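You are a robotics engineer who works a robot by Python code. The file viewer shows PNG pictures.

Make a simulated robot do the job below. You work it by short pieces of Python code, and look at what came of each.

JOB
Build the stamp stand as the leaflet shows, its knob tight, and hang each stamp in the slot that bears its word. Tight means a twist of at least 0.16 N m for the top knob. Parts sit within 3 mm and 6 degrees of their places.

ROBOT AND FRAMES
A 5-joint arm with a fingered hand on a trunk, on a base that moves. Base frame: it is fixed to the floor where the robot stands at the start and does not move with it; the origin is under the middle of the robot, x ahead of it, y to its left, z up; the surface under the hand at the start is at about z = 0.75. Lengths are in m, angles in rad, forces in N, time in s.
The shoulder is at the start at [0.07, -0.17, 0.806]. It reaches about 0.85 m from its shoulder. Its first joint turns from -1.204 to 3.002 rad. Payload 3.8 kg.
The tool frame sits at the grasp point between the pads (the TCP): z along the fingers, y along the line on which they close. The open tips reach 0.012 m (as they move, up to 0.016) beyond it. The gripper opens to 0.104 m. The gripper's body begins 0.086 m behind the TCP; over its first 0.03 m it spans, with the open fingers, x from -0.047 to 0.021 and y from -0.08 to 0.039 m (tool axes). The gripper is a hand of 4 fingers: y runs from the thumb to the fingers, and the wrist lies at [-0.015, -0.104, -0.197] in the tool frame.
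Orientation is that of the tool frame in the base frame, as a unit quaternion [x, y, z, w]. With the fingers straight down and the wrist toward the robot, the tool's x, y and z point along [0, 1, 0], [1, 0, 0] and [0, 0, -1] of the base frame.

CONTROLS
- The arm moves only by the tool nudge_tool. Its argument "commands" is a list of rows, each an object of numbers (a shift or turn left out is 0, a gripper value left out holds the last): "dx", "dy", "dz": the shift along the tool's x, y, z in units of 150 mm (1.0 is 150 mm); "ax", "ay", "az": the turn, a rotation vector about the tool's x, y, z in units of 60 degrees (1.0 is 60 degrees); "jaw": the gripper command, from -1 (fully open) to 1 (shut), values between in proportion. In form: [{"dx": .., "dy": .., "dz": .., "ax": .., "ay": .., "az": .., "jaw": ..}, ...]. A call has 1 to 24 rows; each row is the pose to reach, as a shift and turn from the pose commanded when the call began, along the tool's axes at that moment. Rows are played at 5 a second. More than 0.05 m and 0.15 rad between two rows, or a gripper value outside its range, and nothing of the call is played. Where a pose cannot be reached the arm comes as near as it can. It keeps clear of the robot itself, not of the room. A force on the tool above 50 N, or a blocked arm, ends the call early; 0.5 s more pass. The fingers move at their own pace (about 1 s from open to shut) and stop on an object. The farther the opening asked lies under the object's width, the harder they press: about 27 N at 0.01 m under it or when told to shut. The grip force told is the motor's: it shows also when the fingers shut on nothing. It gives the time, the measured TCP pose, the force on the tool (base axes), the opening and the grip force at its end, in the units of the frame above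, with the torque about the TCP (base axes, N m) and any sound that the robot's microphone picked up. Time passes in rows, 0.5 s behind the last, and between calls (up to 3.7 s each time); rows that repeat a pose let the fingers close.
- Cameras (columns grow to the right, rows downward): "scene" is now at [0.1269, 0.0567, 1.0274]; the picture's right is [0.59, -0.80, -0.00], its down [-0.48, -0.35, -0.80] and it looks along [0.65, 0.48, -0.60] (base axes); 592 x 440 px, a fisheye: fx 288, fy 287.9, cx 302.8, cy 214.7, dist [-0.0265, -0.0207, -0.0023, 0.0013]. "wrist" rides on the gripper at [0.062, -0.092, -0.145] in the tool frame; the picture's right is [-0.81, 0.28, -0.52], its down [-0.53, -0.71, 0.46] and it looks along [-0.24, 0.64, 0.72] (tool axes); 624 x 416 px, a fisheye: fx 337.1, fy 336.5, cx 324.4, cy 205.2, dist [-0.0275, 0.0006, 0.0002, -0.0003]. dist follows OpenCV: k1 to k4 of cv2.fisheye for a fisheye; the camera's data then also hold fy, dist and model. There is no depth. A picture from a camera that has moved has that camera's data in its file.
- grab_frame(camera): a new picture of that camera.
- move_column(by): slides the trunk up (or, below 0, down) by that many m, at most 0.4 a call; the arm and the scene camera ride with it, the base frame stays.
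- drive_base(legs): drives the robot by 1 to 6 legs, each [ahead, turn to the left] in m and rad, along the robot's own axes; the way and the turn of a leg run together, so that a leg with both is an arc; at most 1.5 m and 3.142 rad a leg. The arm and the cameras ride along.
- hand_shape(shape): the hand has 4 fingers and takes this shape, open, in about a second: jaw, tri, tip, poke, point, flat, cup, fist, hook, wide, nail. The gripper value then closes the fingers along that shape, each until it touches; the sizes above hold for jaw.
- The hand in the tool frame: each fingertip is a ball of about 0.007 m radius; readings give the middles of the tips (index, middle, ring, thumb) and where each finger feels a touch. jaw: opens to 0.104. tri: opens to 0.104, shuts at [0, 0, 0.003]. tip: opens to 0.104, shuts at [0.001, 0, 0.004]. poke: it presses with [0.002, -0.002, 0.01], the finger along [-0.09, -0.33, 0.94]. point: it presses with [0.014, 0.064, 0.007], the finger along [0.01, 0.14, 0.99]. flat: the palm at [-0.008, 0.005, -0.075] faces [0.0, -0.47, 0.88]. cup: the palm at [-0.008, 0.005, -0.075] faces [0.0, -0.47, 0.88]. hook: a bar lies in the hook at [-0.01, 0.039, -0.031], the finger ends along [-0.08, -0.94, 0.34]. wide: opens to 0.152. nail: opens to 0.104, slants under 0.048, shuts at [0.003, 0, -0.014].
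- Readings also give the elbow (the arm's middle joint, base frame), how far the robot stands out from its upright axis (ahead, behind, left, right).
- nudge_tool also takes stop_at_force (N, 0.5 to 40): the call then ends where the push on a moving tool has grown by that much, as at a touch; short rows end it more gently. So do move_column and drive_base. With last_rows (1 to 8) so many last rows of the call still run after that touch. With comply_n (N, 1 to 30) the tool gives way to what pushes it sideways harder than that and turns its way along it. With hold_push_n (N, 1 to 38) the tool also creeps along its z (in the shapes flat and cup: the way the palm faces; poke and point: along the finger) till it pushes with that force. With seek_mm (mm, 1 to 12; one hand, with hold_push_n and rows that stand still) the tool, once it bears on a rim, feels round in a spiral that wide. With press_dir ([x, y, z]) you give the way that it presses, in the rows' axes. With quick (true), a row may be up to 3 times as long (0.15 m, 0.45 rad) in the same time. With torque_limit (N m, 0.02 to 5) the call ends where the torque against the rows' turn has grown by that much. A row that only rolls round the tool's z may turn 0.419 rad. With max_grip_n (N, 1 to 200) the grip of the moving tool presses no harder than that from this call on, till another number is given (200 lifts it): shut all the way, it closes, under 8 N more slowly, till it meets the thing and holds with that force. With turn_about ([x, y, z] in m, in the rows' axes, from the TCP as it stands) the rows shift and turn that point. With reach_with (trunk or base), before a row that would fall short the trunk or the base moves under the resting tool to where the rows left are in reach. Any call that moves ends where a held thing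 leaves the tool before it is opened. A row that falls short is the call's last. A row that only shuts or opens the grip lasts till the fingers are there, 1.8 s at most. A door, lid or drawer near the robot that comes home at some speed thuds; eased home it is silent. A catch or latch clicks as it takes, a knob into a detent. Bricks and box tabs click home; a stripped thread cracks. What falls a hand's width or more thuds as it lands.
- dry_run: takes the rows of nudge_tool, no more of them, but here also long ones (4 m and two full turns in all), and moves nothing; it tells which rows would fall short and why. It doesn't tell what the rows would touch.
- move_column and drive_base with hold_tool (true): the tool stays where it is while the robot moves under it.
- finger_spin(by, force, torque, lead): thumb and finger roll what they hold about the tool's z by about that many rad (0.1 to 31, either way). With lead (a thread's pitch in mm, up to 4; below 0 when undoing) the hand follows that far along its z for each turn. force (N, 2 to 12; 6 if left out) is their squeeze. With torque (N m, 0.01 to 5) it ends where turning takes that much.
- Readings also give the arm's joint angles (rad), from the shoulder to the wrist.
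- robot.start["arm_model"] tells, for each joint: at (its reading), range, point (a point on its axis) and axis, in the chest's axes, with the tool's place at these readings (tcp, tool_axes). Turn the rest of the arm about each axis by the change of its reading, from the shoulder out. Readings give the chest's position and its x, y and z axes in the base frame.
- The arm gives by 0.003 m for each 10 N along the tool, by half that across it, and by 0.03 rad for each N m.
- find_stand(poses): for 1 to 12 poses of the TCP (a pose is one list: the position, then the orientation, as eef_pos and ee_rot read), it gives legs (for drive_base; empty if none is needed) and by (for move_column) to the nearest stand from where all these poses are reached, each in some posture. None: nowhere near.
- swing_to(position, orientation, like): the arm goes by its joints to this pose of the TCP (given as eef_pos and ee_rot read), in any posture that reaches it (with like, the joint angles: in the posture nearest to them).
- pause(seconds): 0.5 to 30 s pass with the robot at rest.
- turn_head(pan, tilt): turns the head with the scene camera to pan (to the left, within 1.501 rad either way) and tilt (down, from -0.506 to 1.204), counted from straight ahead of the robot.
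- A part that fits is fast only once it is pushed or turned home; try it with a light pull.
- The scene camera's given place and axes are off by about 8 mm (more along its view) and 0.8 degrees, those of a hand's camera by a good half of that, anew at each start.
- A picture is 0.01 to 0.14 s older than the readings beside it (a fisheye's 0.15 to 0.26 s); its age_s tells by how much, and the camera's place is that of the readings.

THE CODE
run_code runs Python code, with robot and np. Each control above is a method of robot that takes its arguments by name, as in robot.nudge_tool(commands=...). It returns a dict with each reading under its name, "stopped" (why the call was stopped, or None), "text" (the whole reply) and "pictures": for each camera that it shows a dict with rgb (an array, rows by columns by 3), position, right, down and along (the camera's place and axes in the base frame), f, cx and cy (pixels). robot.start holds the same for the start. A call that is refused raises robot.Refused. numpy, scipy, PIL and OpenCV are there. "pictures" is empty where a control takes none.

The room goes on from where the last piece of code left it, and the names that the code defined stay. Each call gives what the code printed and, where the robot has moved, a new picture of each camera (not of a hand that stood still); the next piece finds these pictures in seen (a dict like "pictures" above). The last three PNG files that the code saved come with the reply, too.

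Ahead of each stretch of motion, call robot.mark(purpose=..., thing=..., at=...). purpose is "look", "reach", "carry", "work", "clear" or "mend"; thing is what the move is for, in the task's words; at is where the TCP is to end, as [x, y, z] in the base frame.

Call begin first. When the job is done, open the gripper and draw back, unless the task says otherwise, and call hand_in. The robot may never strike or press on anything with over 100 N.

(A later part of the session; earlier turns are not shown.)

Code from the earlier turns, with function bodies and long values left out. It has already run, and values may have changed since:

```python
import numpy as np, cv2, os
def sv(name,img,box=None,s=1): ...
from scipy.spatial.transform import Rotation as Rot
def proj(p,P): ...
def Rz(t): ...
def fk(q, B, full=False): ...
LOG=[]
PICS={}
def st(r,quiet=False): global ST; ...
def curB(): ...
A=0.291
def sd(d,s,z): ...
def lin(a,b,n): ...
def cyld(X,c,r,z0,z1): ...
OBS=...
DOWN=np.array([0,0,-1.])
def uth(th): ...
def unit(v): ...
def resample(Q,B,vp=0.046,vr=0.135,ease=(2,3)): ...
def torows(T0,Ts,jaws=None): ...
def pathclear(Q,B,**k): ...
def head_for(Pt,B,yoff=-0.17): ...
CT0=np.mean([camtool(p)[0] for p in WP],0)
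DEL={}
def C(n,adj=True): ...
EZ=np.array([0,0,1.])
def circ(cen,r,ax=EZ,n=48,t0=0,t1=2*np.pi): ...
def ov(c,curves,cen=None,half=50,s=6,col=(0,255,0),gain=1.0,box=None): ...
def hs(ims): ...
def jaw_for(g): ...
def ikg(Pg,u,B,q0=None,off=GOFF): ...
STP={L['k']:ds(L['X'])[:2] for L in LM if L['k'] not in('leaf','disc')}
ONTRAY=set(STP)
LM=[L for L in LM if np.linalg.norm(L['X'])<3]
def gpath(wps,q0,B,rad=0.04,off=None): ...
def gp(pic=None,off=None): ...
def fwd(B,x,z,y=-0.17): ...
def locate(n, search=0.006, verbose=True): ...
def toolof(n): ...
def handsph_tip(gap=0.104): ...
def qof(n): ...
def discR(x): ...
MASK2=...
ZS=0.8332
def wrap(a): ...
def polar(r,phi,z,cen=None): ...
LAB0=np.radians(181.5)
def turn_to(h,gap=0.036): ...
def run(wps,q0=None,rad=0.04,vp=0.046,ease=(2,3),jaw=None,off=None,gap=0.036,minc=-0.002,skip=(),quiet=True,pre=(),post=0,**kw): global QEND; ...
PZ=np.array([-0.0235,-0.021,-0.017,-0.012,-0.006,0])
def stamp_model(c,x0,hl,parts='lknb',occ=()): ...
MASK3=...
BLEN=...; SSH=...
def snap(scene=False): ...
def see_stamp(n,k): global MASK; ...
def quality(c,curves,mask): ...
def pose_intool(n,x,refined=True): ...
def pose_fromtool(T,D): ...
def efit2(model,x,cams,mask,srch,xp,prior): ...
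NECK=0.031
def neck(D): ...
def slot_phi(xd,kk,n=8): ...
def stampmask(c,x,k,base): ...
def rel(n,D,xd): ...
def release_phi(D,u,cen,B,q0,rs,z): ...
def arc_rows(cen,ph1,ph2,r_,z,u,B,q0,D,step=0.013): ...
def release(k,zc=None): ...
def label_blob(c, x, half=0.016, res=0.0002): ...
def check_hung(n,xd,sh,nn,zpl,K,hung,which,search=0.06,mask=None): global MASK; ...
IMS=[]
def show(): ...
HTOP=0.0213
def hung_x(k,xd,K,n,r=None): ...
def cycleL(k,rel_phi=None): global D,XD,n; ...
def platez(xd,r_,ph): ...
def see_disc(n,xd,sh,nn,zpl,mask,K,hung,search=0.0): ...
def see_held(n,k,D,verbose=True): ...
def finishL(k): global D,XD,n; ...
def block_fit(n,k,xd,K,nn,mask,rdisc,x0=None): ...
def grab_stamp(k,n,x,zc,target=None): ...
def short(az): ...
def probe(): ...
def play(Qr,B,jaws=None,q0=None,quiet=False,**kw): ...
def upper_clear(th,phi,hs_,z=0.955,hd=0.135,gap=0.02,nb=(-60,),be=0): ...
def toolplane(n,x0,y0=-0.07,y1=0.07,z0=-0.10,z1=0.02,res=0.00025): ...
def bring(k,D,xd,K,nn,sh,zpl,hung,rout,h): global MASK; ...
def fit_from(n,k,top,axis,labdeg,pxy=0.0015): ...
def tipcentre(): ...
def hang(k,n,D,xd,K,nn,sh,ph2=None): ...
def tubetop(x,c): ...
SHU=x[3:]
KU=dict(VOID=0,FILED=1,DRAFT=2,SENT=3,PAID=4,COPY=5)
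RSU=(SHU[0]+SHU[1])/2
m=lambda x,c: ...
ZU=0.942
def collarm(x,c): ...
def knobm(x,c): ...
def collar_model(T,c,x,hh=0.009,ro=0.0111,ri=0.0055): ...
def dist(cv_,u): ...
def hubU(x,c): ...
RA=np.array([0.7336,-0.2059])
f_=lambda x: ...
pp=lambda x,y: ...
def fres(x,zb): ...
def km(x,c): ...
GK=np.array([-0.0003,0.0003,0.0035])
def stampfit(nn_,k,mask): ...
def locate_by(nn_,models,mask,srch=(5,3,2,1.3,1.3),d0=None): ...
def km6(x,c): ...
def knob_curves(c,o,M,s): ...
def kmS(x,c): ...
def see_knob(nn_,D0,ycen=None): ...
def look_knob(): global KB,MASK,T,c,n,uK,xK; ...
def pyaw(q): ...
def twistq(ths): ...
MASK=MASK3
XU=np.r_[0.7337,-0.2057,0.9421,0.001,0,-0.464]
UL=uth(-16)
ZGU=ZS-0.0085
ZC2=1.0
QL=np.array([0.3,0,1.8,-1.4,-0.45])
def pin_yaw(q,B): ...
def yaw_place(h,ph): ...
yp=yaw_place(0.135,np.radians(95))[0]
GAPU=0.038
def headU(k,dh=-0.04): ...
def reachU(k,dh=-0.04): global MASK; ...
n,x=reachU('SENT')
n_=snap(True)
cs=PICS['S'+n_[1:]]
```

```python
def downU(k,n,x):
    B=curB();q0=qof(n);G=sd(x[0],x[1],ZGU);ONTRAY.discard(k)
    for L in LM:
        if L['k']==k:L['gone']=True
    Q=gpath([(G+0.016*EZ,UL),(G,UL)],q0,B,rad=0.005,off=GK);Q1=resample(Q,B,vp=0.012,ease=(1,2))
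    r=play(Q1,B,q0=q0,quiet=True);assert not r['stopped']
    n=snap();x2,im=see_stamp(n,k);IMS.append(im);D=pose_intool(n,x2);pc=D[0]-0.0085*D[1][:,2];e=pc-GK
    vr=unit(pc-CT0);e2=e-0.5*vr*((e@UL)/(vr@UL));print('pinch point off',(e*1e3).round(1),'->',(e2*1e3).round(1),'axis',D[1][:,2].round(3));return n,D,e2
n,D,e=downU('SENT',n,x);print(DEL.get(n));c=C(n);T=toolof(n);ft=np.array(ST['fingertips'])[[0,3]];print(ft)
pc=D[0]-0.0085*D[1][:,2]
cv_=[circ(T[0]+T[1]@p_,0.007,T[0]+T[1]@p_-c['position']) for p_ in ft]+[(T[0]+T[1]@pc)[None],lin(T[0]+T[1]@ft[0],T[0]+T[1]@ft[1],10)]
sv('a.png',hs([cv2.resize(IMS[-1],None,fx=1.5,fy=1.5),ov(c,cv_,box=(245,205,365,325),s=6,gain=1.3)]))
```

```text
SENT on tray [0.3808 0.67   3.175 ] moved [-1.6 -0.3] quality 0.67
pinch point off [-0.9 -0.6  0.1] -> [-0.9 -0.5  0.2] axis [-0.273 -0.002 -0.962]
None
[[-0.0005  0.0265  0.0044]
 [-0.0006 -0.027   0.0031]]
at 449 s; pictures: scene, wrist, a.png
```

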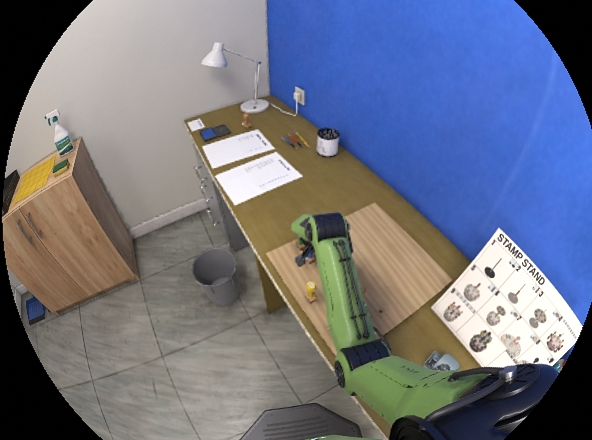

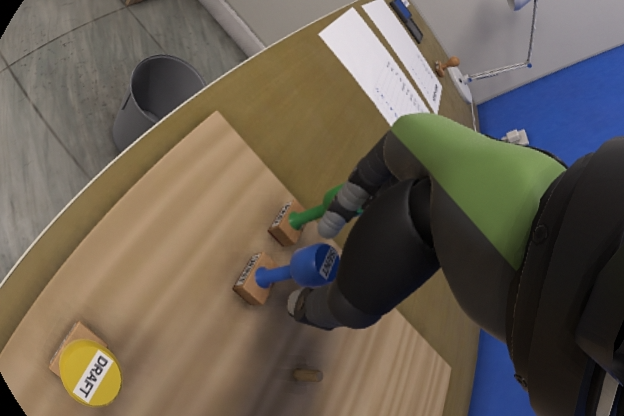

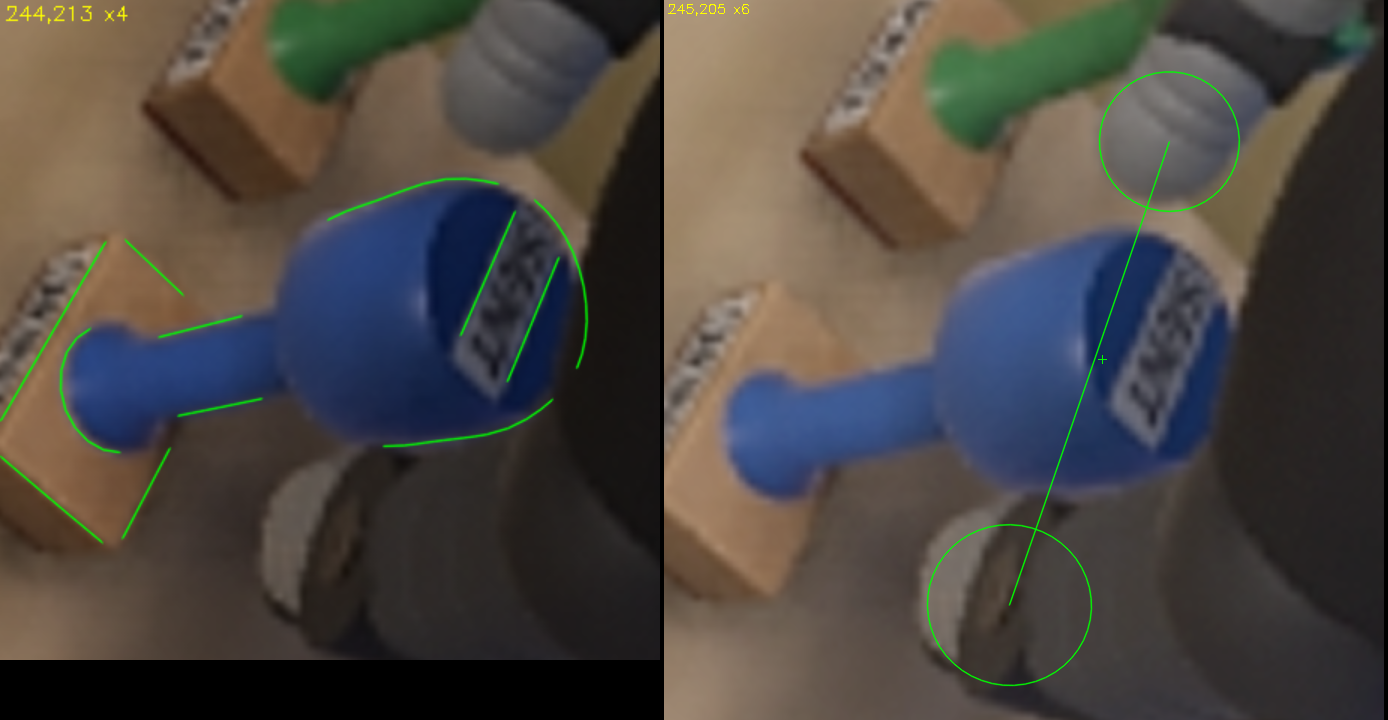

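```python
def liftU(k,n,e):
    B=curB();q0=qof(n);P,R=fk(q0,B);G=P+R@GK;xh_=R@np.array([UL[2],0,-UL[0]]);ex=(R@e)@xh_;fix=abs(ex)>0.0016 or abs(e[1])>0.003
    if fix:G=G+0.65*(ex*xh_+e[1]*R[:,1]);print('corrected',round(ex*1e3,1))
    qg=ikg(G,UL,B,q0,GK);yb=(Rz(B[2]).T@(G-np.r_[B[:2],0]))[1];yc=float(np.clip(yb,-0.21,-0.15));CP=fwd(B,np.sqrt(0.585**2-yc**2),ZC2,yc)
    Q=gpath([(G+0.10*EZ,UL),(CP,UL)],qg,B,rad=0.05,off=GK);Q2=resample(Q,B,ease=(3,3));pre=[qg]*(3 if fix else 2)
    robot.mark(purpose='carry',thing='stamp '+k,at=[float(v) for v in polar(RSU,np.radians(98),0.958)])
    r=play(np.vstack(pre+[Q2]),B,[None]*(len(pre)-2)+[1.0]*(len(Q2)+2),q0=q0,max_grip_n=7,quiet=True);print('lift',r['finger_gap'],r['finger_force'],r['stopped'],r['touch'])
    assert not r['stopped'] and 0.011<r['finger_gap']<0.026
    return snap()
n=liftU('SENT',n,e);c=C(n);xx=pose_fromtool(toolof(n),D)
sv('a.png',hs([ov(c,[],box=(225,205,365,325),s=5,gain=1.3),ov(c,stamp_model(c,xx,BLEN['SENT'])(xx,c),box=(225,205,365,325),s=5,gain=1.3)]))
```

```text
Traceback (most recent call last):
  File "code136", line 10, in <module>
    n=liftU('SENT',n,e);c=C(n);xx=pose_fromtool(toolof(n),D)
  File "code136", line 7, in liftU
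    r=play(np.vstack(pre+[Q2]),B,[None]*(len(pre)-2)+[1.0]*(len(Q2)+2),q0=q0,max_grip_n=7,quiet=True);print('lift',r['finger_gap'],r['finger_force'],r['stopped'],r['touch'])
                                                                                                                                                                  ~^^^^^^^^^
KeyError: 'touch'
at 452 s; pictures: scene, wrist
```

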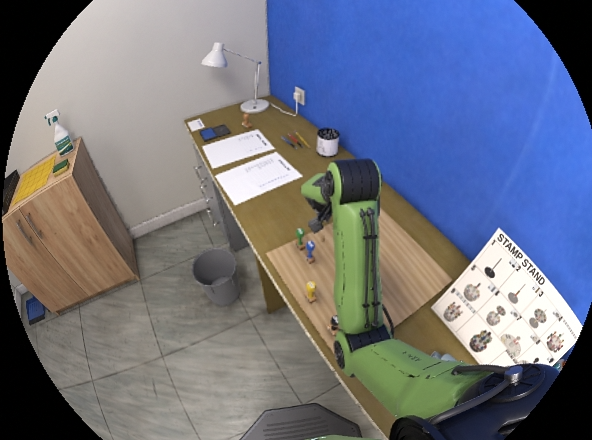

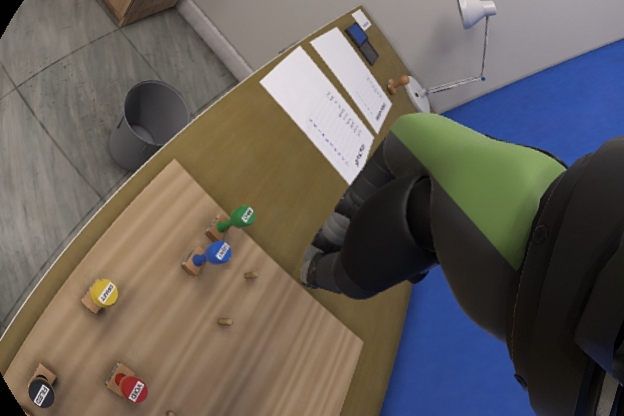

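```python
print([(l['clock'],l['finger_gap'],l['finger_force'],l['stopped']) for l in LOG[-3:]]);print(ST['text'].split('\n')[:9])
nP=n;n=snap();MASK=MASK2;locate(n);c=C(n)
ims=[]
for k in('SENT','PAID'):
    x=stampfit(n,k,MASK2*0);print(k,((x[:2]-STP[k])*1e3).round(1),np.degrees(x[5]).round(1),quality(c,stamp_model(c,x,BLEN[k])(x,c),MASK2*0));ims.append(ov(c,stamp_model(c,x,BLEN[k])(x,c),sd(x[0],x[1],0.8),half=35,s=9))
sv('a.png',hs(ims))
B=curB();q0=qof(nP);G=fk(q0,B)[0]+fk(q0,B)[1]@GK;qg=ikg(G,UL,B,q0,GK);print(torows(fk(q0,B),[fk(qg,B)]))
Q=gpath([(G+0.10*EZ,UL),(fwd(B,0.56,1.0),UL)],qg,B,rad=0.05,off=GK);Q2=resample(Q,B,ease=(3,3));print(len(Q2),[round(fk(q,B)[0][2]-fk(qg,B)[0][2],3) for q in Q2])
print([(round(b['clock']-a['clock'],1),b['finger_gap']) for a,b in zip(LOG[:-1],LOG[1:]) if a['finger_gap']>0.03 and b['finger_gap']<0.026])
```

```text
[(447.4, 0.0384, 0.0, None), (448.6, 0.0384, 0.0, None), (451.6, 0.0, 7.8, None)]
['clock: 451.6', 'eef_pos: [0.1837, 0.695, 1.005]', 'ee_rot: [-0.196, 0.97, 0.031, 0.141]', 'ft_force: [0.3, -0.3, -0.1]', 'wrist_torque: [-0.01, -0.02, -0.03]', 'finger_gap: 0.0', 'finger_force: 7.8', 'shape: tip', 'fingertips: [[0.0028, 0.0031, 0.0043], [-0.009, -0.0035, -0.057], [-0.0246, -0.0058, -0.0638], [-0.0008, -0.0067, 0.0035]]']
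W108 6 marks [-0.2  1.4 -1.7  0.1 -0.4 -0.6]
SENT [-0.1 -0.2] 183.1 0.88
PAID [ 0.2 -0. ] 178.3 0.8
[{'dx': 4.758423681688374e-05, 'dy': -5.709522228378853e-05, 'dz': 1.965599469222484e-06, 'ax': -0.0020984758117148197, 'ay': -0.002124431154286592, 'az': -0.001090808663152807}]
7 [np.float64(0.013), np.float64(0.04), np.float64(0.079), np.float64(0.115), np.float64(0.146), np.float64(0.166), np.float64(0.175)]
[(2.8, 0.0104), (2.3, 0.0185), (2.3, 0.0177), (3.3, 0.0146), (2.8, 0.0167), (2.5, 0.0169), (2.3, 0.0155), (3.2, 0.0172), (3.0, 0.0151), (3.3, 0.0132), (2.8, 0.0077), (2.1, 0.0165), (2.4, 0.0146), (1.9, 0.0236), (3.0, 0.0)]
at 455 s; pictures: a.png
```

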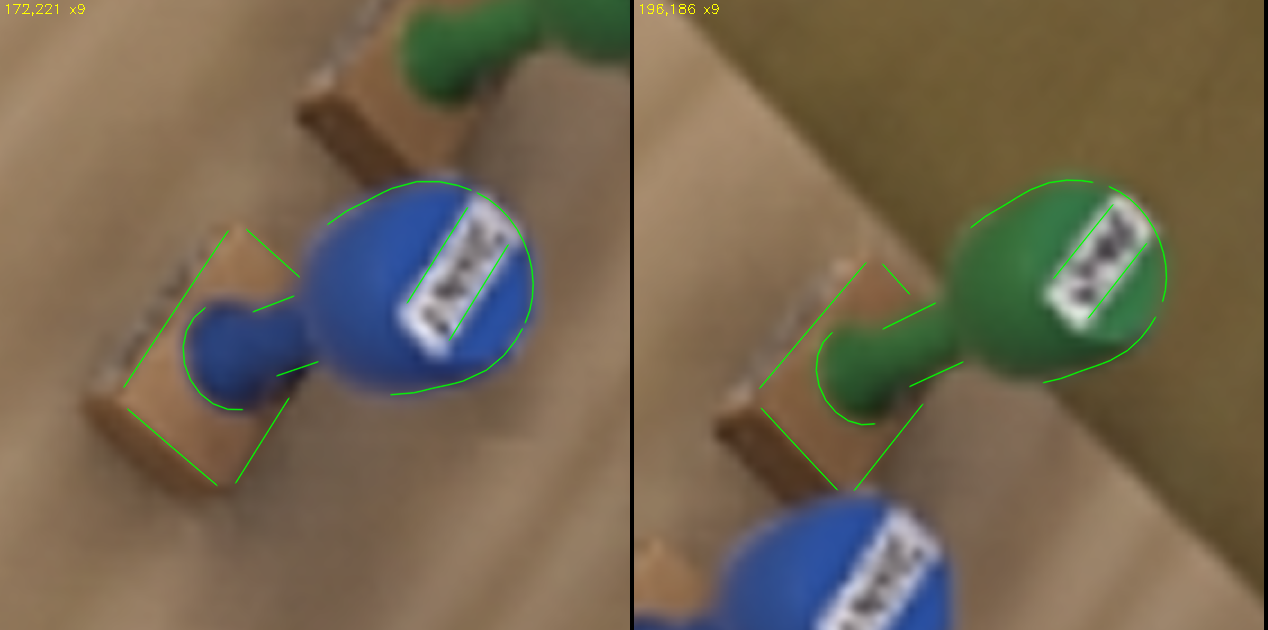

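```python
k='SENT';G=sd(*STP[k],ZGU);robot.mark(purpose='mend',thing='stamp SENT',at=[float(v) for v in G])
g=gp(off=GK);mid=G+0.085*EZ+0.2*np.r_[(g-G)[:2],0]
r=run([(mid,UL),(G+0.032*EZ,UL)],rad=0.05,off=GK,gap=GAPU,ease=(2,4),jaw=lambda m:[jaw_for(GAPU)]*m);assert not r['stopped'];print(r['finger_gap'])
assert r['finger_gap']>0.035
n=snap();x,im1=see_stamp(n,k);IMS[:]=[im1];assert np.abs(x[:2]-STP[k]).max()<0.004
n,D,e=downU(k,n,x)
def liftU(k,n,e):
    B=curB();q0=qof(n);P,R=fk(q0,B);G=P+R@GK;xh_=R@np.array([UL[2],0,-UL[0]]);ex=(R@e)@xh_;fix=abs(ex)>0.0016 or abs(e[1])>0.003
    if fix:
        G=G+0.65*(ex*xh_+e[1]*R[:,1]);print('corrected',round(ex*1e3,1));qg=ikg(G,UL,B,q0,GK)
        r=play(np.array([qg,qg,qg]),B,[None,1.0,1.0],q0=q0,max_grip_n=7,quiet=True)
    else:
        qg=q0;r=st(robot.nudge_tool(commands=[dict(jaw=1.0)],max_grip_n=7),True)
    print('grip',r['finger_gap'],r['finger_force'],r.get('touch'),r['clock']);assert 0.011<r['finger_gap']<0.025 and r['finger_force']>4
    yb=(Rz(B[2]).T@(G-np.r_[B[:2],0]))[1];yc=float(np.clip(yb,-0.21,-0.15));CP=fwd(B,np.sqrt(0.585**2-yc**2),ZC2,yc)
    Q=gpath([(G+0.10*EZ,UL),(CP,UL)],qg,B,rad=0.05,off=GK);Q2=resample(Q,B,ease=(4,3))
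    robot.mark(purpose='carry',thing='stamp '+k,at=[float(v) for v in polar(RSU,np.radians(98),0.958)])
    r=play(Q2,B,q0=qg,quiet=True);print('lift',r['finger_gap'],r['finger_force'],r['stopped'],r.get('touch'))
    assert not r['stopped'] and 0.011<r['finger_gap']<0.026
    return snap()
assert np.abs(e).max()<0.005
n=liftU(k,n,e);c=C(n);xx=pose_fromtool(toolof(n),D)
sv('a.png',hs([ov(c,[],box=(225,205,365,325),s=5,gain=1.3),ov(c,stamp_model(c,xx,BLEN['SENT'])(xx,c),box=(225,205,365,325),s=5,gain=1.3)]))
```

```text
0.0382
SENT on tray [0.3805 0.6724 3.1841] moved [-1.9  2. ] quality 0.77
SENT on tray [0.38   0.67   3.1598] moved [-2.4 -0.3] quality 0.64
pinch point off [ 0.4 -1.2 -0.9] -> [ 0.2 -0.9 -0.5] axis [-0.275 -0.005 -0.961]
grip 0.0218 7.1 [[0.0001, 0.0129, 0.0038], None, None, [0.0012, -0.0104, 0.003]] 460.3
lift 0.0216 7.2 None [[0.0003, 0.013, 0.0043], None, None, [0.0011, -0.0106, 0.003]]
at 462 s; pictures: scene, wrist, a.png
```

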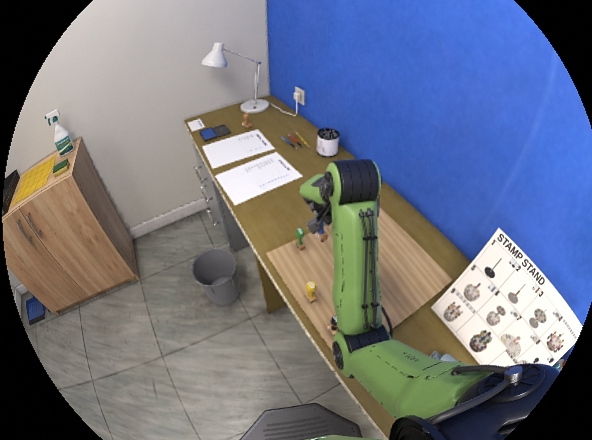

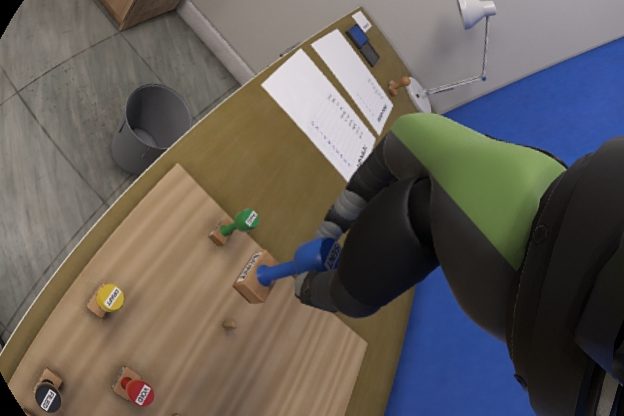

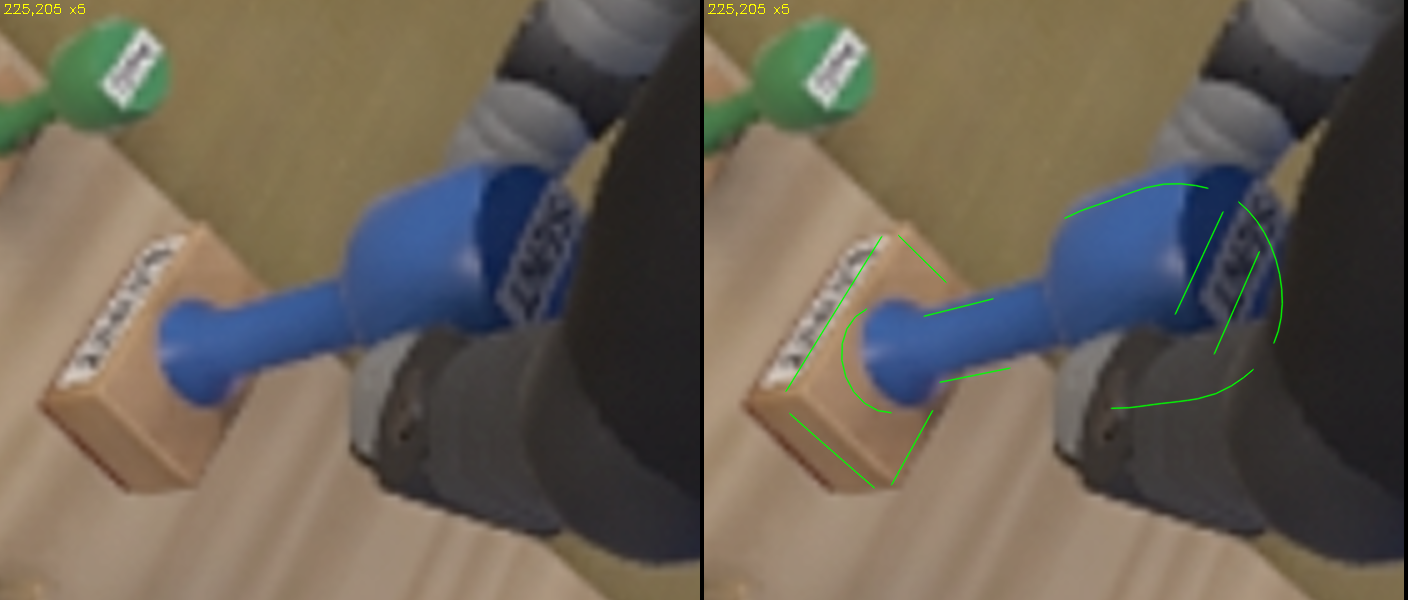

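```python
pl=np.array([(340,600),(340,395),(355,343),(438,320),(535,310),(558,268),(582,198),(642,68),(690,-10)])/5.+[225,205]
MASK6=np.zeros_like(MASK2);cv2.fillPoly(MASK6,[np.vstack([pl,[(400,110),(624,130),(624,416),(500,416),(440,280),(370,330),(300,325)]]).astype(np.int32)],1)
MASK7=np.maximum(MASK6,0);cv2.fillPoly(MASK7,[np.array([(312,240),(316,218),(350,172),(400,108),(440,110),(400,200),(340,245)],np.int32)],1)
def touchmid():
    t=ST.get('touch');f=np.array(ST['fingertips'])
    m=(f[0]+f[3])/2
    if t and t[0] and t[3]:m=0.5*m+0.25*(np.array(t[0])+np.array(t[3]))
    return m
def see_heldU(nn_,k,D0,wide=True):
    c=C(nn_);T=toolof(nn_);tm=touchmid();pc0=np.array([tm[0]-0.0008,tm[1]+0.0012,0.0035]);best=None
    def toD(p):
        M=Rot.from_rotvec(p[3:6]).as_matrix()@D0[1];return np.array([p[0],p[1],0.0035])+p[2]*M[:,2],M
    def tox(p):return pose_fromtool(T,toD(p))
    a0=D0[1][:,2];dep0=(0.0035-D0[0][2])/-a0[2];pD=D0[0]-dep0*a0
    starts=[np.r_[pD[:2],dep0,0,0,0]]
    if wide:starts+=[np.r_[pc0[:2],dp,0,ry,0] for dp in(0.007,0.0095,0.012,0.0145) for ry in(-0.06,0,0.06)]
    for p in starts:
        pp_=np.r_[pc0[:2],p[2],0,0,0]
        for s in((3.5,2.5),(2,1.3)):
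            m0=stamp_model(c,tox(p),BLEN[k]);md=lambda p,c:m0(tox(p),c);p=efit2(md,p,[c],MASK6,s,pp_,[0.0012,0.0005,0.004,0.08,0.12,0.25])
        x=tox(p);m0=stamp_model(c,x,BLEN[k]);ql=quality(c,m0(x,c),MASK6)
        if best is None or ql>best[0]:best=(ql,p,x,m0)
        if not wide or (ql>0.85):break
    ql,p,x,m0=best;D2=toD(p);print(k,'held: pinch',(p[:2]*1e3).round(1),'tips',(tm[:2]*1e3).round(1),'depth',round(p[2]*1e3,1),'axis',D2[1][:,2].round(3),'q',ql)
    return x,D2,ov(c,m0(x,c),sd(x[0],x[1],x[2]-0.03),half=60,s=4,gain=1.3),ql
xs_,D,im,ql=see_heldU(n,k,D);sv('a.png',im,s=2)
```

```text
SENT held: pinch [-0.4  2.1] tips [0.1 1. ] depth 11.2 axis [-0.277  0.03  -0.96 ] q 0.86
at 462 s; pictures: a.png
```

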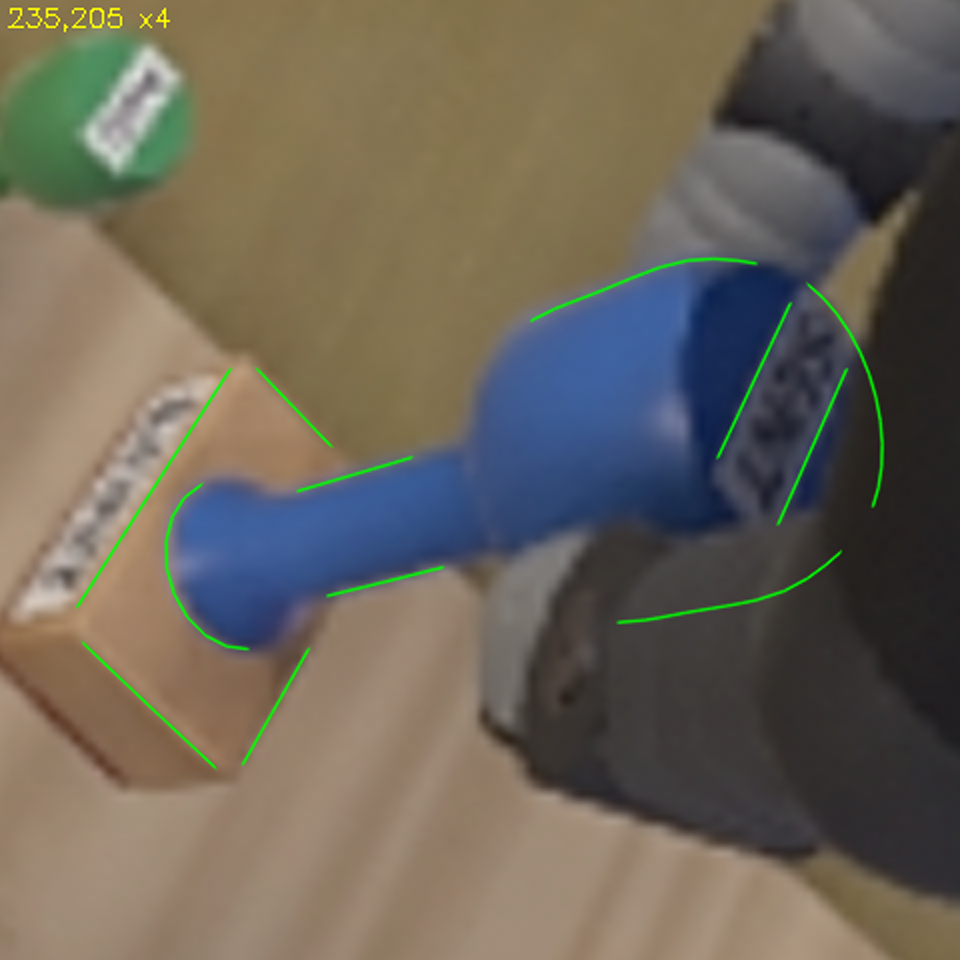

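```python
NECK=0.042;HUNGU={}
def holdu(D,u0=None):
    u=-D[1][:,2];return unit(u)
def bringU(k,D,xd,h=0.135):
    global MASK
    turn_to(h,0.022);B=curB();ph=slot_phi(xd,KU[k],6);u=holdu(D);P=polar(0.098,ph,platez(xd,0.07,ph));g=gp(off=neck(D))
    mid=polar(0.125,ph,P[2]+0.004);mid[:2]=0.75*mid[:2]+0.25*g[:2]
    r=run([(mid,u),(P,u)],off=neck(D),rad=0.03,gap=0.022,ease=(2,4));assert not r['stopped']
    n=snap();MASK=MASK7;locate(n,verbose=False);xs_,D2,im2,ql=see_heldU(n,k,D,wide=False);IMS.append(im2)
    if ql>0.6 and np.linalg.norm(neck(D2)-neck(D))<0.003:D=D2
    else:print('kept earlier hold')
    m=stampmask(C(n),xs_,k,MASK7);o,M=sd(*xs_[:3]),discR(xs_[3:6])
    cv2.fillPoly(m,[cv2.convexHull(proj(C(n),np.array([[a*0.011,b*0.017,z_] for a in(1,-1) for b in(1,-1) for z_ in(-0.06,-0.076)])@M.T+o).astype(np.float32)).astype(np.int32)],1)
    x2,im3,qd=see_disc(n,xd,SHU,6,ZU,m,KU,list(HUNGU),search=0.06);IMS.append(im3)
    r_,ph,dz=rel(n,D,x2);print('neck r %.4f phi %.1f dz %.4f slot %.1f'%(r_,np.degrees(ph),dz,np.degrees(slot_phi(x2,KU[k],6))),DEL.get(n))
    assert qd>0.55 and abs(wrap(x2[5]-xd[5]))<0.08
    return n,D,x2
IMS[:]=[]
n,D,XU=bringU(k,D,XU);c=C(n);show()
x0=np.r_[RA,1.008,0,0];xk3=efit2(km6,x0,[c],MASK7,(3,1.5,1.3),x0,[0.0007,0.0007,0.003,0.03,0.03]);print('knob',xk3)
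sv('b.png',PICS[n]['rgb'],s=2)
```

```text
SENT held: pinch [-0.3  1.8] tips [0.4 0.4] depth 11.2 axis [-0.278  0.011 -0.96 ] q 0.69
disc [ 0.7335 -0.2054  0.942   0.0009 -0.0032 -0.4671] deg -26.8 quality 0.87
neck r 0.0986 phi 153.0 dz -0.0016 slot 153.2 [-0.0002  0.0004 -0.0009  0.     -0.0034  0.0001]
knob [ 0.7336 -0.2059  1.008   0.      0.    ]
at 468 s; pictures: scene, wrist, a.png, b.png
```

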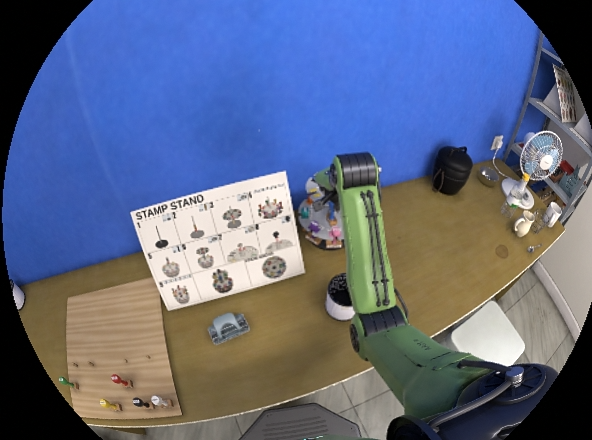

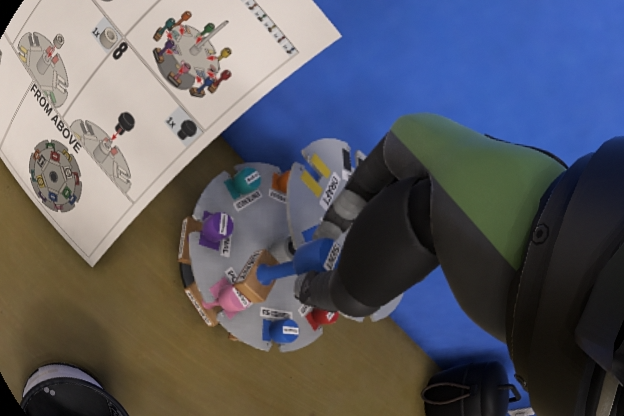

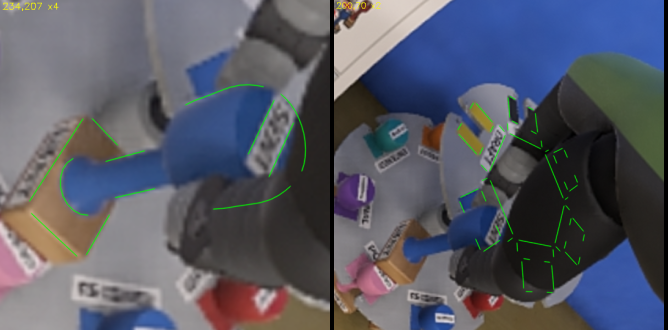

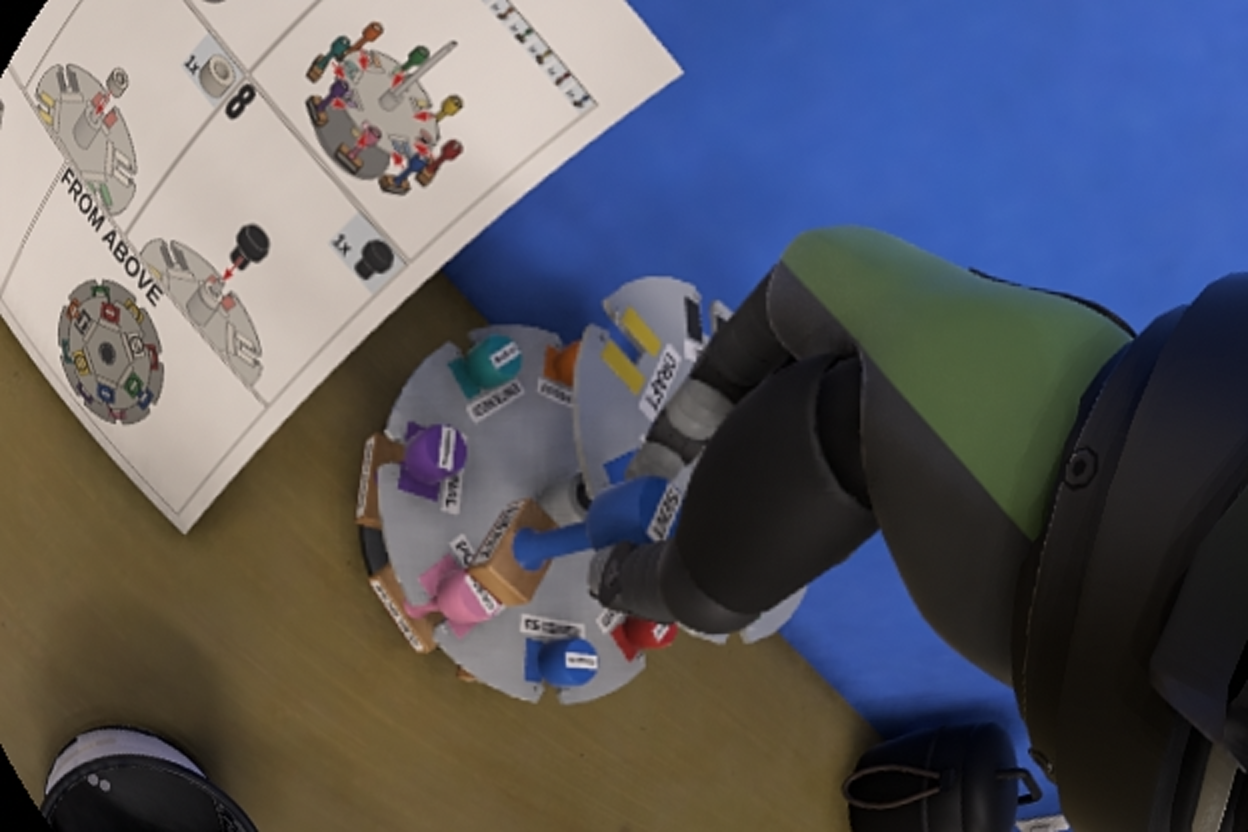

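```python
def hang_rows(k,n,D,xd,ph2=None,insert=True,lower=True):
    B=curB();q0=qof(n);u0=fk(q0,B)[1].T@DOWN;u=unit(0.25*u0-0.75*D[1][:,2]);ph1=slot_phi(xd,KU[k],6);rs=RSU;z=platez(xd,rs,ph1)+0.0005;cen=xd[:2]
    if ph2 is None:ph2=release_phi(D,u,cen,B,q0,rs,z)
    r0=rel(n,D,xd)[0];rr=[r0-0.002]+[r for r in rs+np.array([0.029,0.022,0.015,0.009,0.005,0.0027]) if r<r0-0.004] if insert else []
    Qr=[ikg(polar(r_,ph1,z,cen),u,B,q0,neck(D)) for r_ in rr]
    if abs(ph2-ph1)>0.03:Qr+=arc_rows(cen,ph1,ph2,rs+0.0025,z,u,B,q0,D,step=0.011)
    depth=(GK-D[0])@-D[1][:,2];low=min(NECK-HTOP-0.0015,0.0005+NECK-depth-0.012)
    if lower:Qr+=[ikg(polar(rs+dr,ph2,z-dd,cen),u,B,q0,neck(D)) for dr,dd in((0.001,low*0.3),(0.0003,low*0.7),(-0.0001,low))]
    Qr=np.array(Qr);cl=pathclear(Qr,B,gap=0.021,skip=('discL','discU'));print('rows',len(Qr),'%.0f -> %.0f'%tuple(np.degrees([ph1,ph2])),'low',round(low,4),cl)
    assert min(list(cl.values())+[1])>0.005,cl
    xd=xd.copy();t=ph2-ph1;xd[5]+=t;xd[3:5]=Rz(t)[:2,:2]@xd[3:5];return Qr,q0,xd
Qall,_,_=hang_rows(k,n,D,XU)
Qr,q0,xd2=hang_rows(k,n,D,XU,ph2=slot_phi(XU,KU[k],6)-np.radians(7),lower=False)
r=play(Qr,curB(),q0=q0,stop_at_force=2.5)
n=snap();MASK=MASK7;locate(n);xs_,D2,im2,ql=see_heldU(n,k,D,wide=False);m=stampmask(C(n),xs_,k,MASK7)
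x2,im3,qd=see_disc(n,xd2,SHU,6,ZU,m,KU,[],search=0.14);print(np.degrees(xd2[5]),rel(n,D2,x2),np.degrees(rel(n,D2,x2)[1]),np.degrees(slot_phi(x2,KU[k],6)))
sv('a.png',hs([im2,im3]))
```

```text
rows 17 153 -> 94 low 0.0192 {'leaf': 0.024, 'rod': 0.033, 'knob': 0.013}
rows 9 153 -> 146 low 0.0192 {'leaf': 0.067, 'rod': 0.033, 'knob': 0.013}
t 470.2 stop None p [0.7015, 0.0303, 0.9775] F [-0.3, 0.4, 0.4] T [0.0, -0.01, 0.02] gap 0.0208 gf 6.9 q [ 0.681  0.061  1.539 -1.51  -0.372] B [0.0149 0.1339 0.1494 1.2656]
W113 14 marks [-0.3  1.   0.1 -0.5 -1.   2.7]
SENT held: pinch [-0.4  2.1] tips [1.3 0.9] depth 10.5 axis [-0.279  0.014 -0.96 ] q 0.6
disc [ 0.7339 -0.2051  0.9418  0.0034  0.0024 -0.5246] deg -30.1 quality 0.93
-33.76119969600076 (np.float64(0.06026564646575783), np.float64(2.595956533251729), np.float64(0.00018659791802910775)) 148.73735315473664 149.9436523934451
at 470 s; pictures: scene, wrist, a.png
```

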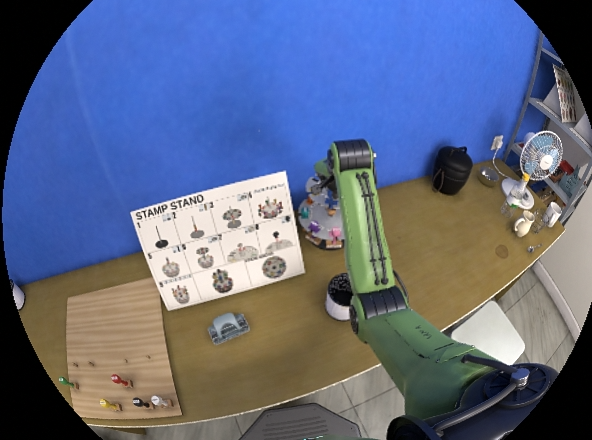

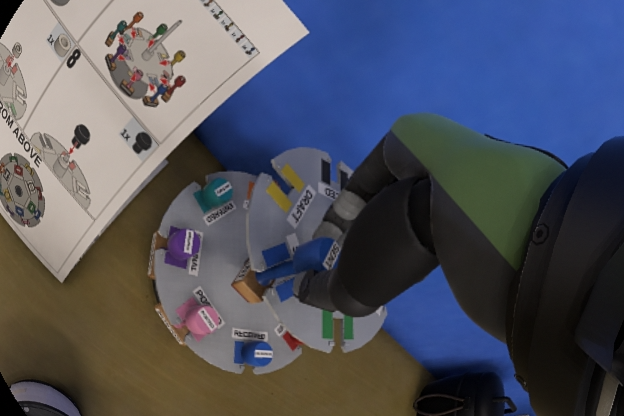

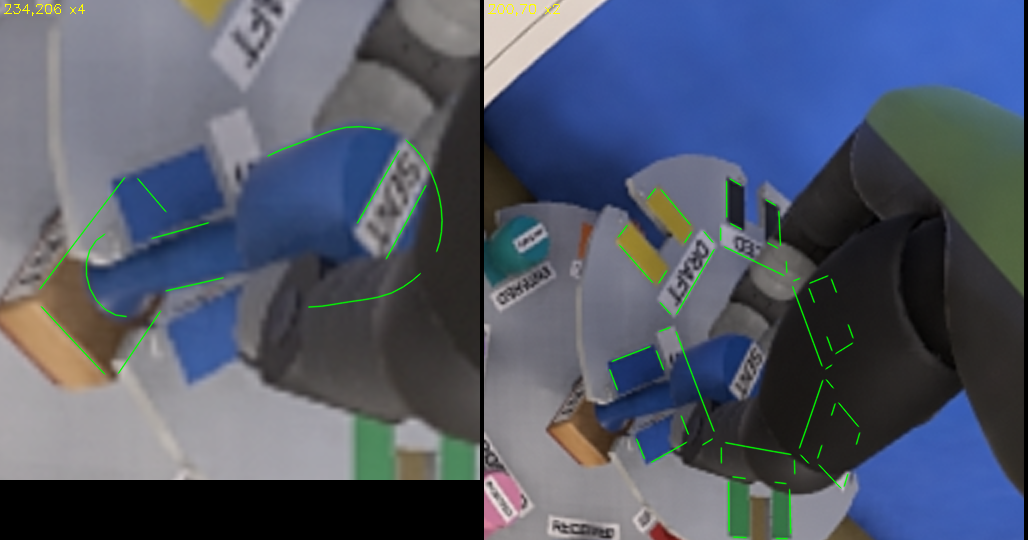

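```python
XU=x2.copy();xq=XU.copy();xq[5]-=np.radians(1.2)
Qr,q0,xd2=hang_rows(k,n,D,xq,insert=False)
r=play(Qr,curB(),q0=q0,stop_at_force=4)
n=snap();MASK=MASK7;locate(n);xs_,D2,im2,ql=see_heldU(n,k,D,wide=False);m=stampmask(C(n),xs_,k,MASK7)
x2,im3,qd=see_disc(n,xd2,SHU,6,ZU,m,KU,[],search=0.1)
def inslot(xs_,xd,k):
    M=discR(xd[3:])@Rz(2*np.pi*KU[k]/6);o,Ms=sd(*xs_[:3]),discR(xs_[3:6]);v=M.T@(o-HTOP*Ms[:,2]-sd(*xd[:3]));l=M.T@Ms[:,0]
    print(k,'seat r,t,z',(v*1e3).round(1),'yaw',np.degrees(np.arctan2(l[1],l[0])).round(1),'tilt',np.degrees(np.arccos(Ms[2,2])).round(1));return v
inslot(xs_,x2,k)
sv('a.png',hs([im2,im3]))
```

```text
rows 10 149 -> 94 low 0.0192 {'leaf': 0.023, 'rod': 0.034, 'knob': 0.014}
t 473.8 stop None p [0.7383, 0.0722, 0.9586] F [0.0, 0.3, -0.1] T [0.01, -0.02, -0.03] gap 0.0196 gf 7.3 q [ 0.773 -0.003  1.283 -1.349 -0.449] B [0.0149 0.1339 0.1495 1.2656]
W114 13 marks [ 0.4 -0.9 -0.5  0.4 -0.3  1.2]
SENT held: pinch [-0.8  1.9] tips [0.3 0.7] depth 10.7 axis [-0.271  0.005 -0.962] q 0.52
disc [ 0.733  -0.205   0.9424  0.0008  0.0011 -1.5344] deg -87.9 quality 0.7
SENT seat r,t,z [61.4  0.   2.7] yaw 2.8 tilt 0.6
at 474 s; pictures: scene, wrist, a.png
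```

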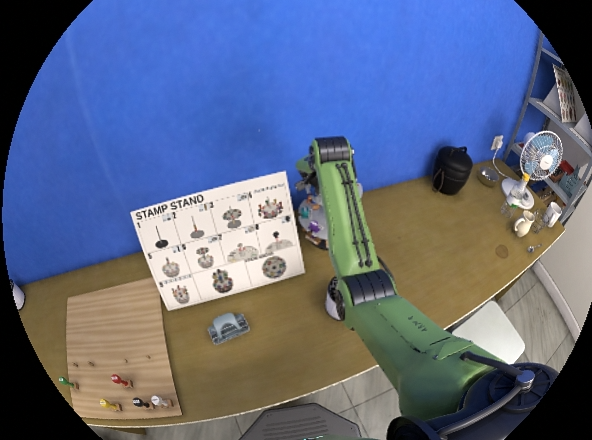

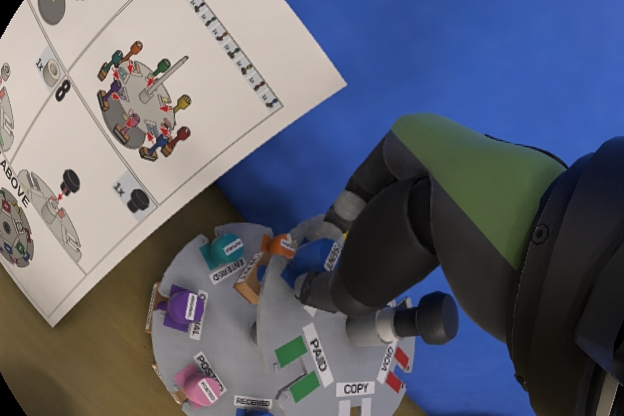

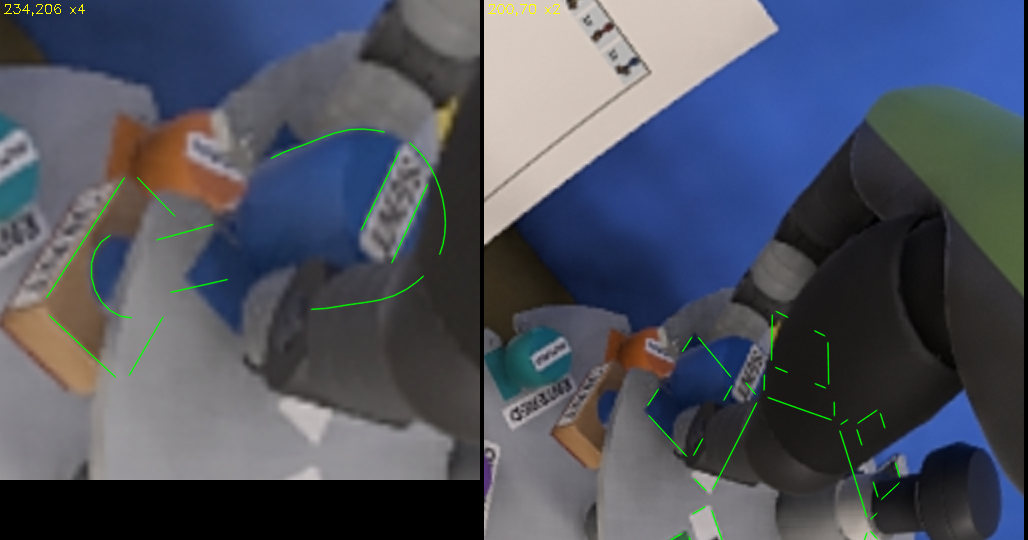

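```python
def releaseU(k,n,v,xd,final=False):
    B=curB();q0=qof(n);P,R=fk(q0,B);g=P+R@GK;u=R.T@DOWN;ph=slot_phi(xd,KU[k],6)
    dr=float(np.clip(RSU-v[0],-0.003,0.002));dz=float(np.clip(0.0012-v[2],-0.002,0));pre=[];jw=[]
    if abs(dr)>0.001 or dz<-0.001:
        g=g+0.85*dr*sd(np.cos(ph),np.sin(ph),0)+dz*EZ;qg=ikg(g,u,B,q0,GK);pre=[qg,qg];jw=[None,jaw_for(GAPU)];print('set in',round(dr*1e3,1),round(dz*1e3,1))
        r=play(np.array([qg]),B,q0=q0,quiet=True);assert not r['stopped'];q0=qg
    CP=fwd(B,0.56,ZC2+(0.03 if final else 0));robot.mark(purpose='clear',thing='stamp '+k,at=[float(v) for v in CP])
    mid=g+0.05*EZ;Q=gpath([(mid,UL),(CP,UL)],q0,B,rad=0.025,off=GK);cl=pathclear(Q,B,gap=GAPU,skip=('discL','discU'));assert min(list(cl.values())+[1])>0.005,cl
    Q2=resample(Q,B,ease=(3,3));Pc,Rc=fk(q0,B)
    rows=[dict(jaw=jaw_for(GAPU))]*2+torows((Pc,Rc),[fk(q,B) for q in Q2])
    r=st(robot.nudge_tool(commands=rows),True);print('released',r['finger_gap'],r['stopped'],r['clock']);assert not r['stopped']
    HUNGU[k]=1
v=inslot(xs_,x2,k);XU=x2.copy()
releaseU(k,n,v,XU)
n=snap(True);XU,ims=check_hung(n,XU,SHU,6,ZU,KU,list(HUNGU),[k],search=0.1);print('next slot',np.degrees(slot_phi(XU,(KU[k]+1)%6,6)).round(1))
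sv('a.png',hs(ims));sv('b.png',PICS[n]['rgb'],box=(170,90,400,320),s=4)
```

```text
SENT seat r,t,z [61.4  0.   2.7] yaw 2.8 tilt 0.6
set in -1.7 -1.5
released 0.0365 None 477.4
disc [ 0.7336 -0.2057  0.942   0.      0.     -1.6344] deg -93.6 quality 0.0
SENT in slot: r,t,z [59.7  0.  21.3] yaw 0.0 ncc 0.0
next slot 146.4
at 477 s; pictures: scene, wrist, a.png, b.png
```

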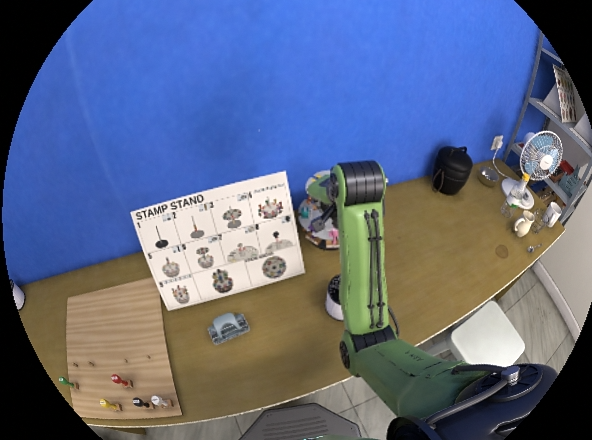

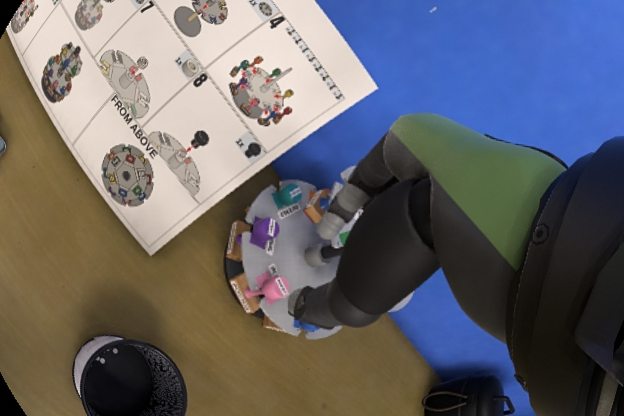

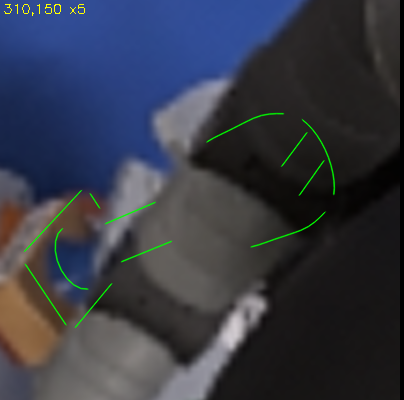

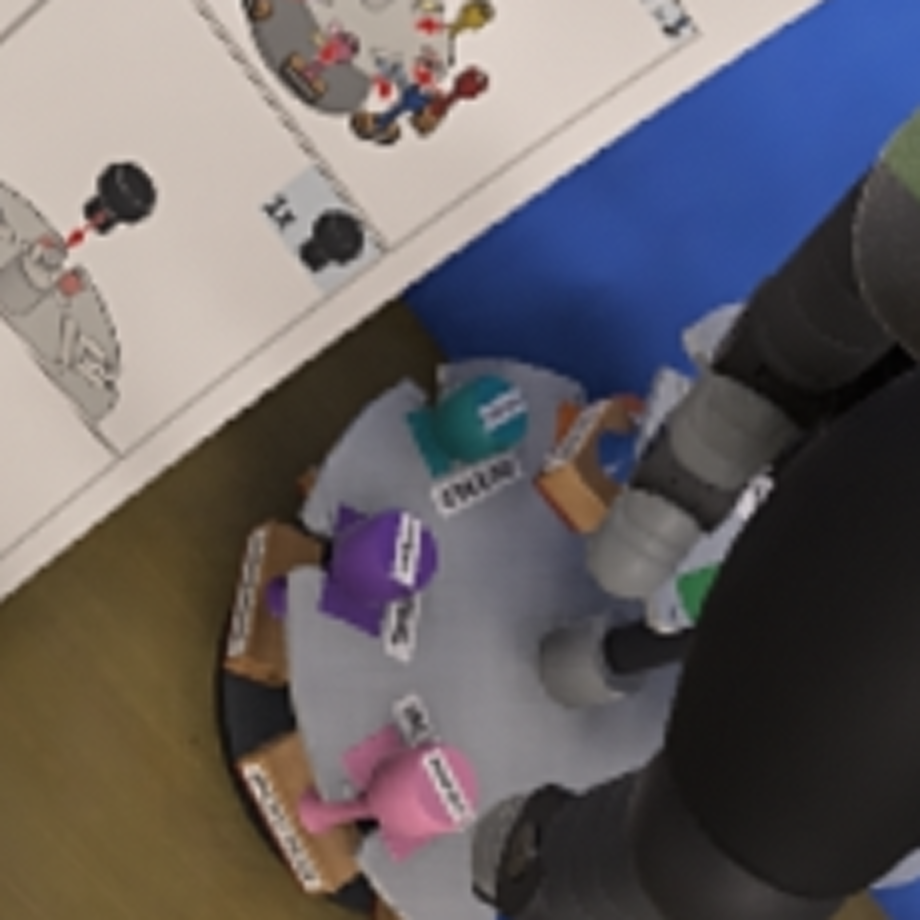

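```python
XU=x2.copy()
def check_prev(n,xd,ks):
    c=C(n);ims=[]
    for kk in ks:
        x0=hung_x(kk,xd,KU,6);x,sc=label_blob(c,x0);M=discR(xd[3:])@Rz(2*np.pi*KU[kk]/6);v=M.T@(sd(*x[:3])-sd(*xd[:3]))
        print(kk,'hung: r,t,z',(v*1e3).round(1),'yaw',np.degrees(wrap(x[5]-x0[5])).round(1),'ncc',round(float(sc),2));ims.append(ov(c,stamp_model(c,x0,BLEN[kk])(x0,c),sd(x0[0],x0[1],x0[2]-0.03),half=55,s=5,gain=1.2))
    return ims
def fetchU(kk,dh=-0.04,h=0.135):
    global n,D,XU,k
    k=kk
    try:
        n,x=reachU(k,dh);n,D,e=downU(k,n,x);assert np.abs(e).max()<0.005
        n=liftU(k,n,e);xs_,D,im,ql=see_heldU(n,k,D);IMS.append(im);assert ql>0.6
        n,D,XU=bringU(k,D,XU,h)
        sv('b.png',hs(check_prev(n,XU,list(HUNGU)[-1:])))
    finally:show()
fetchU('PAID',-0.02)
```

```text
PAID on tray [0.3809 0.7268 3.1423] moved [0.  0.5] quality 0.6
Traceback (most recent call last):
  File "code144", line 17, in <module>
    fetchU('PAID',-0.02)
    ~~~~~~^^^^^^^^^^^^^^
  File "code144", line 12, in fetchU
    n,x=reachU(k,dh);n,D,e=downU(k,n,x);assert np.abs(e).max()<0.005
        ~~~~~~^^^^^^
  File "code134", line 10, in reachU
    assert ql>0.6 and np.abs(x[:2]-STP[k]).max()<0.005,'stamp not where expected'
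           ^^^^^^^^^^^^^^^^^^^^^^^^^^^^^^^^^^^^^^^^^^^
AssertionError: stamp not where expected
at 483 s; pictures: scene, wrist, a.png
```

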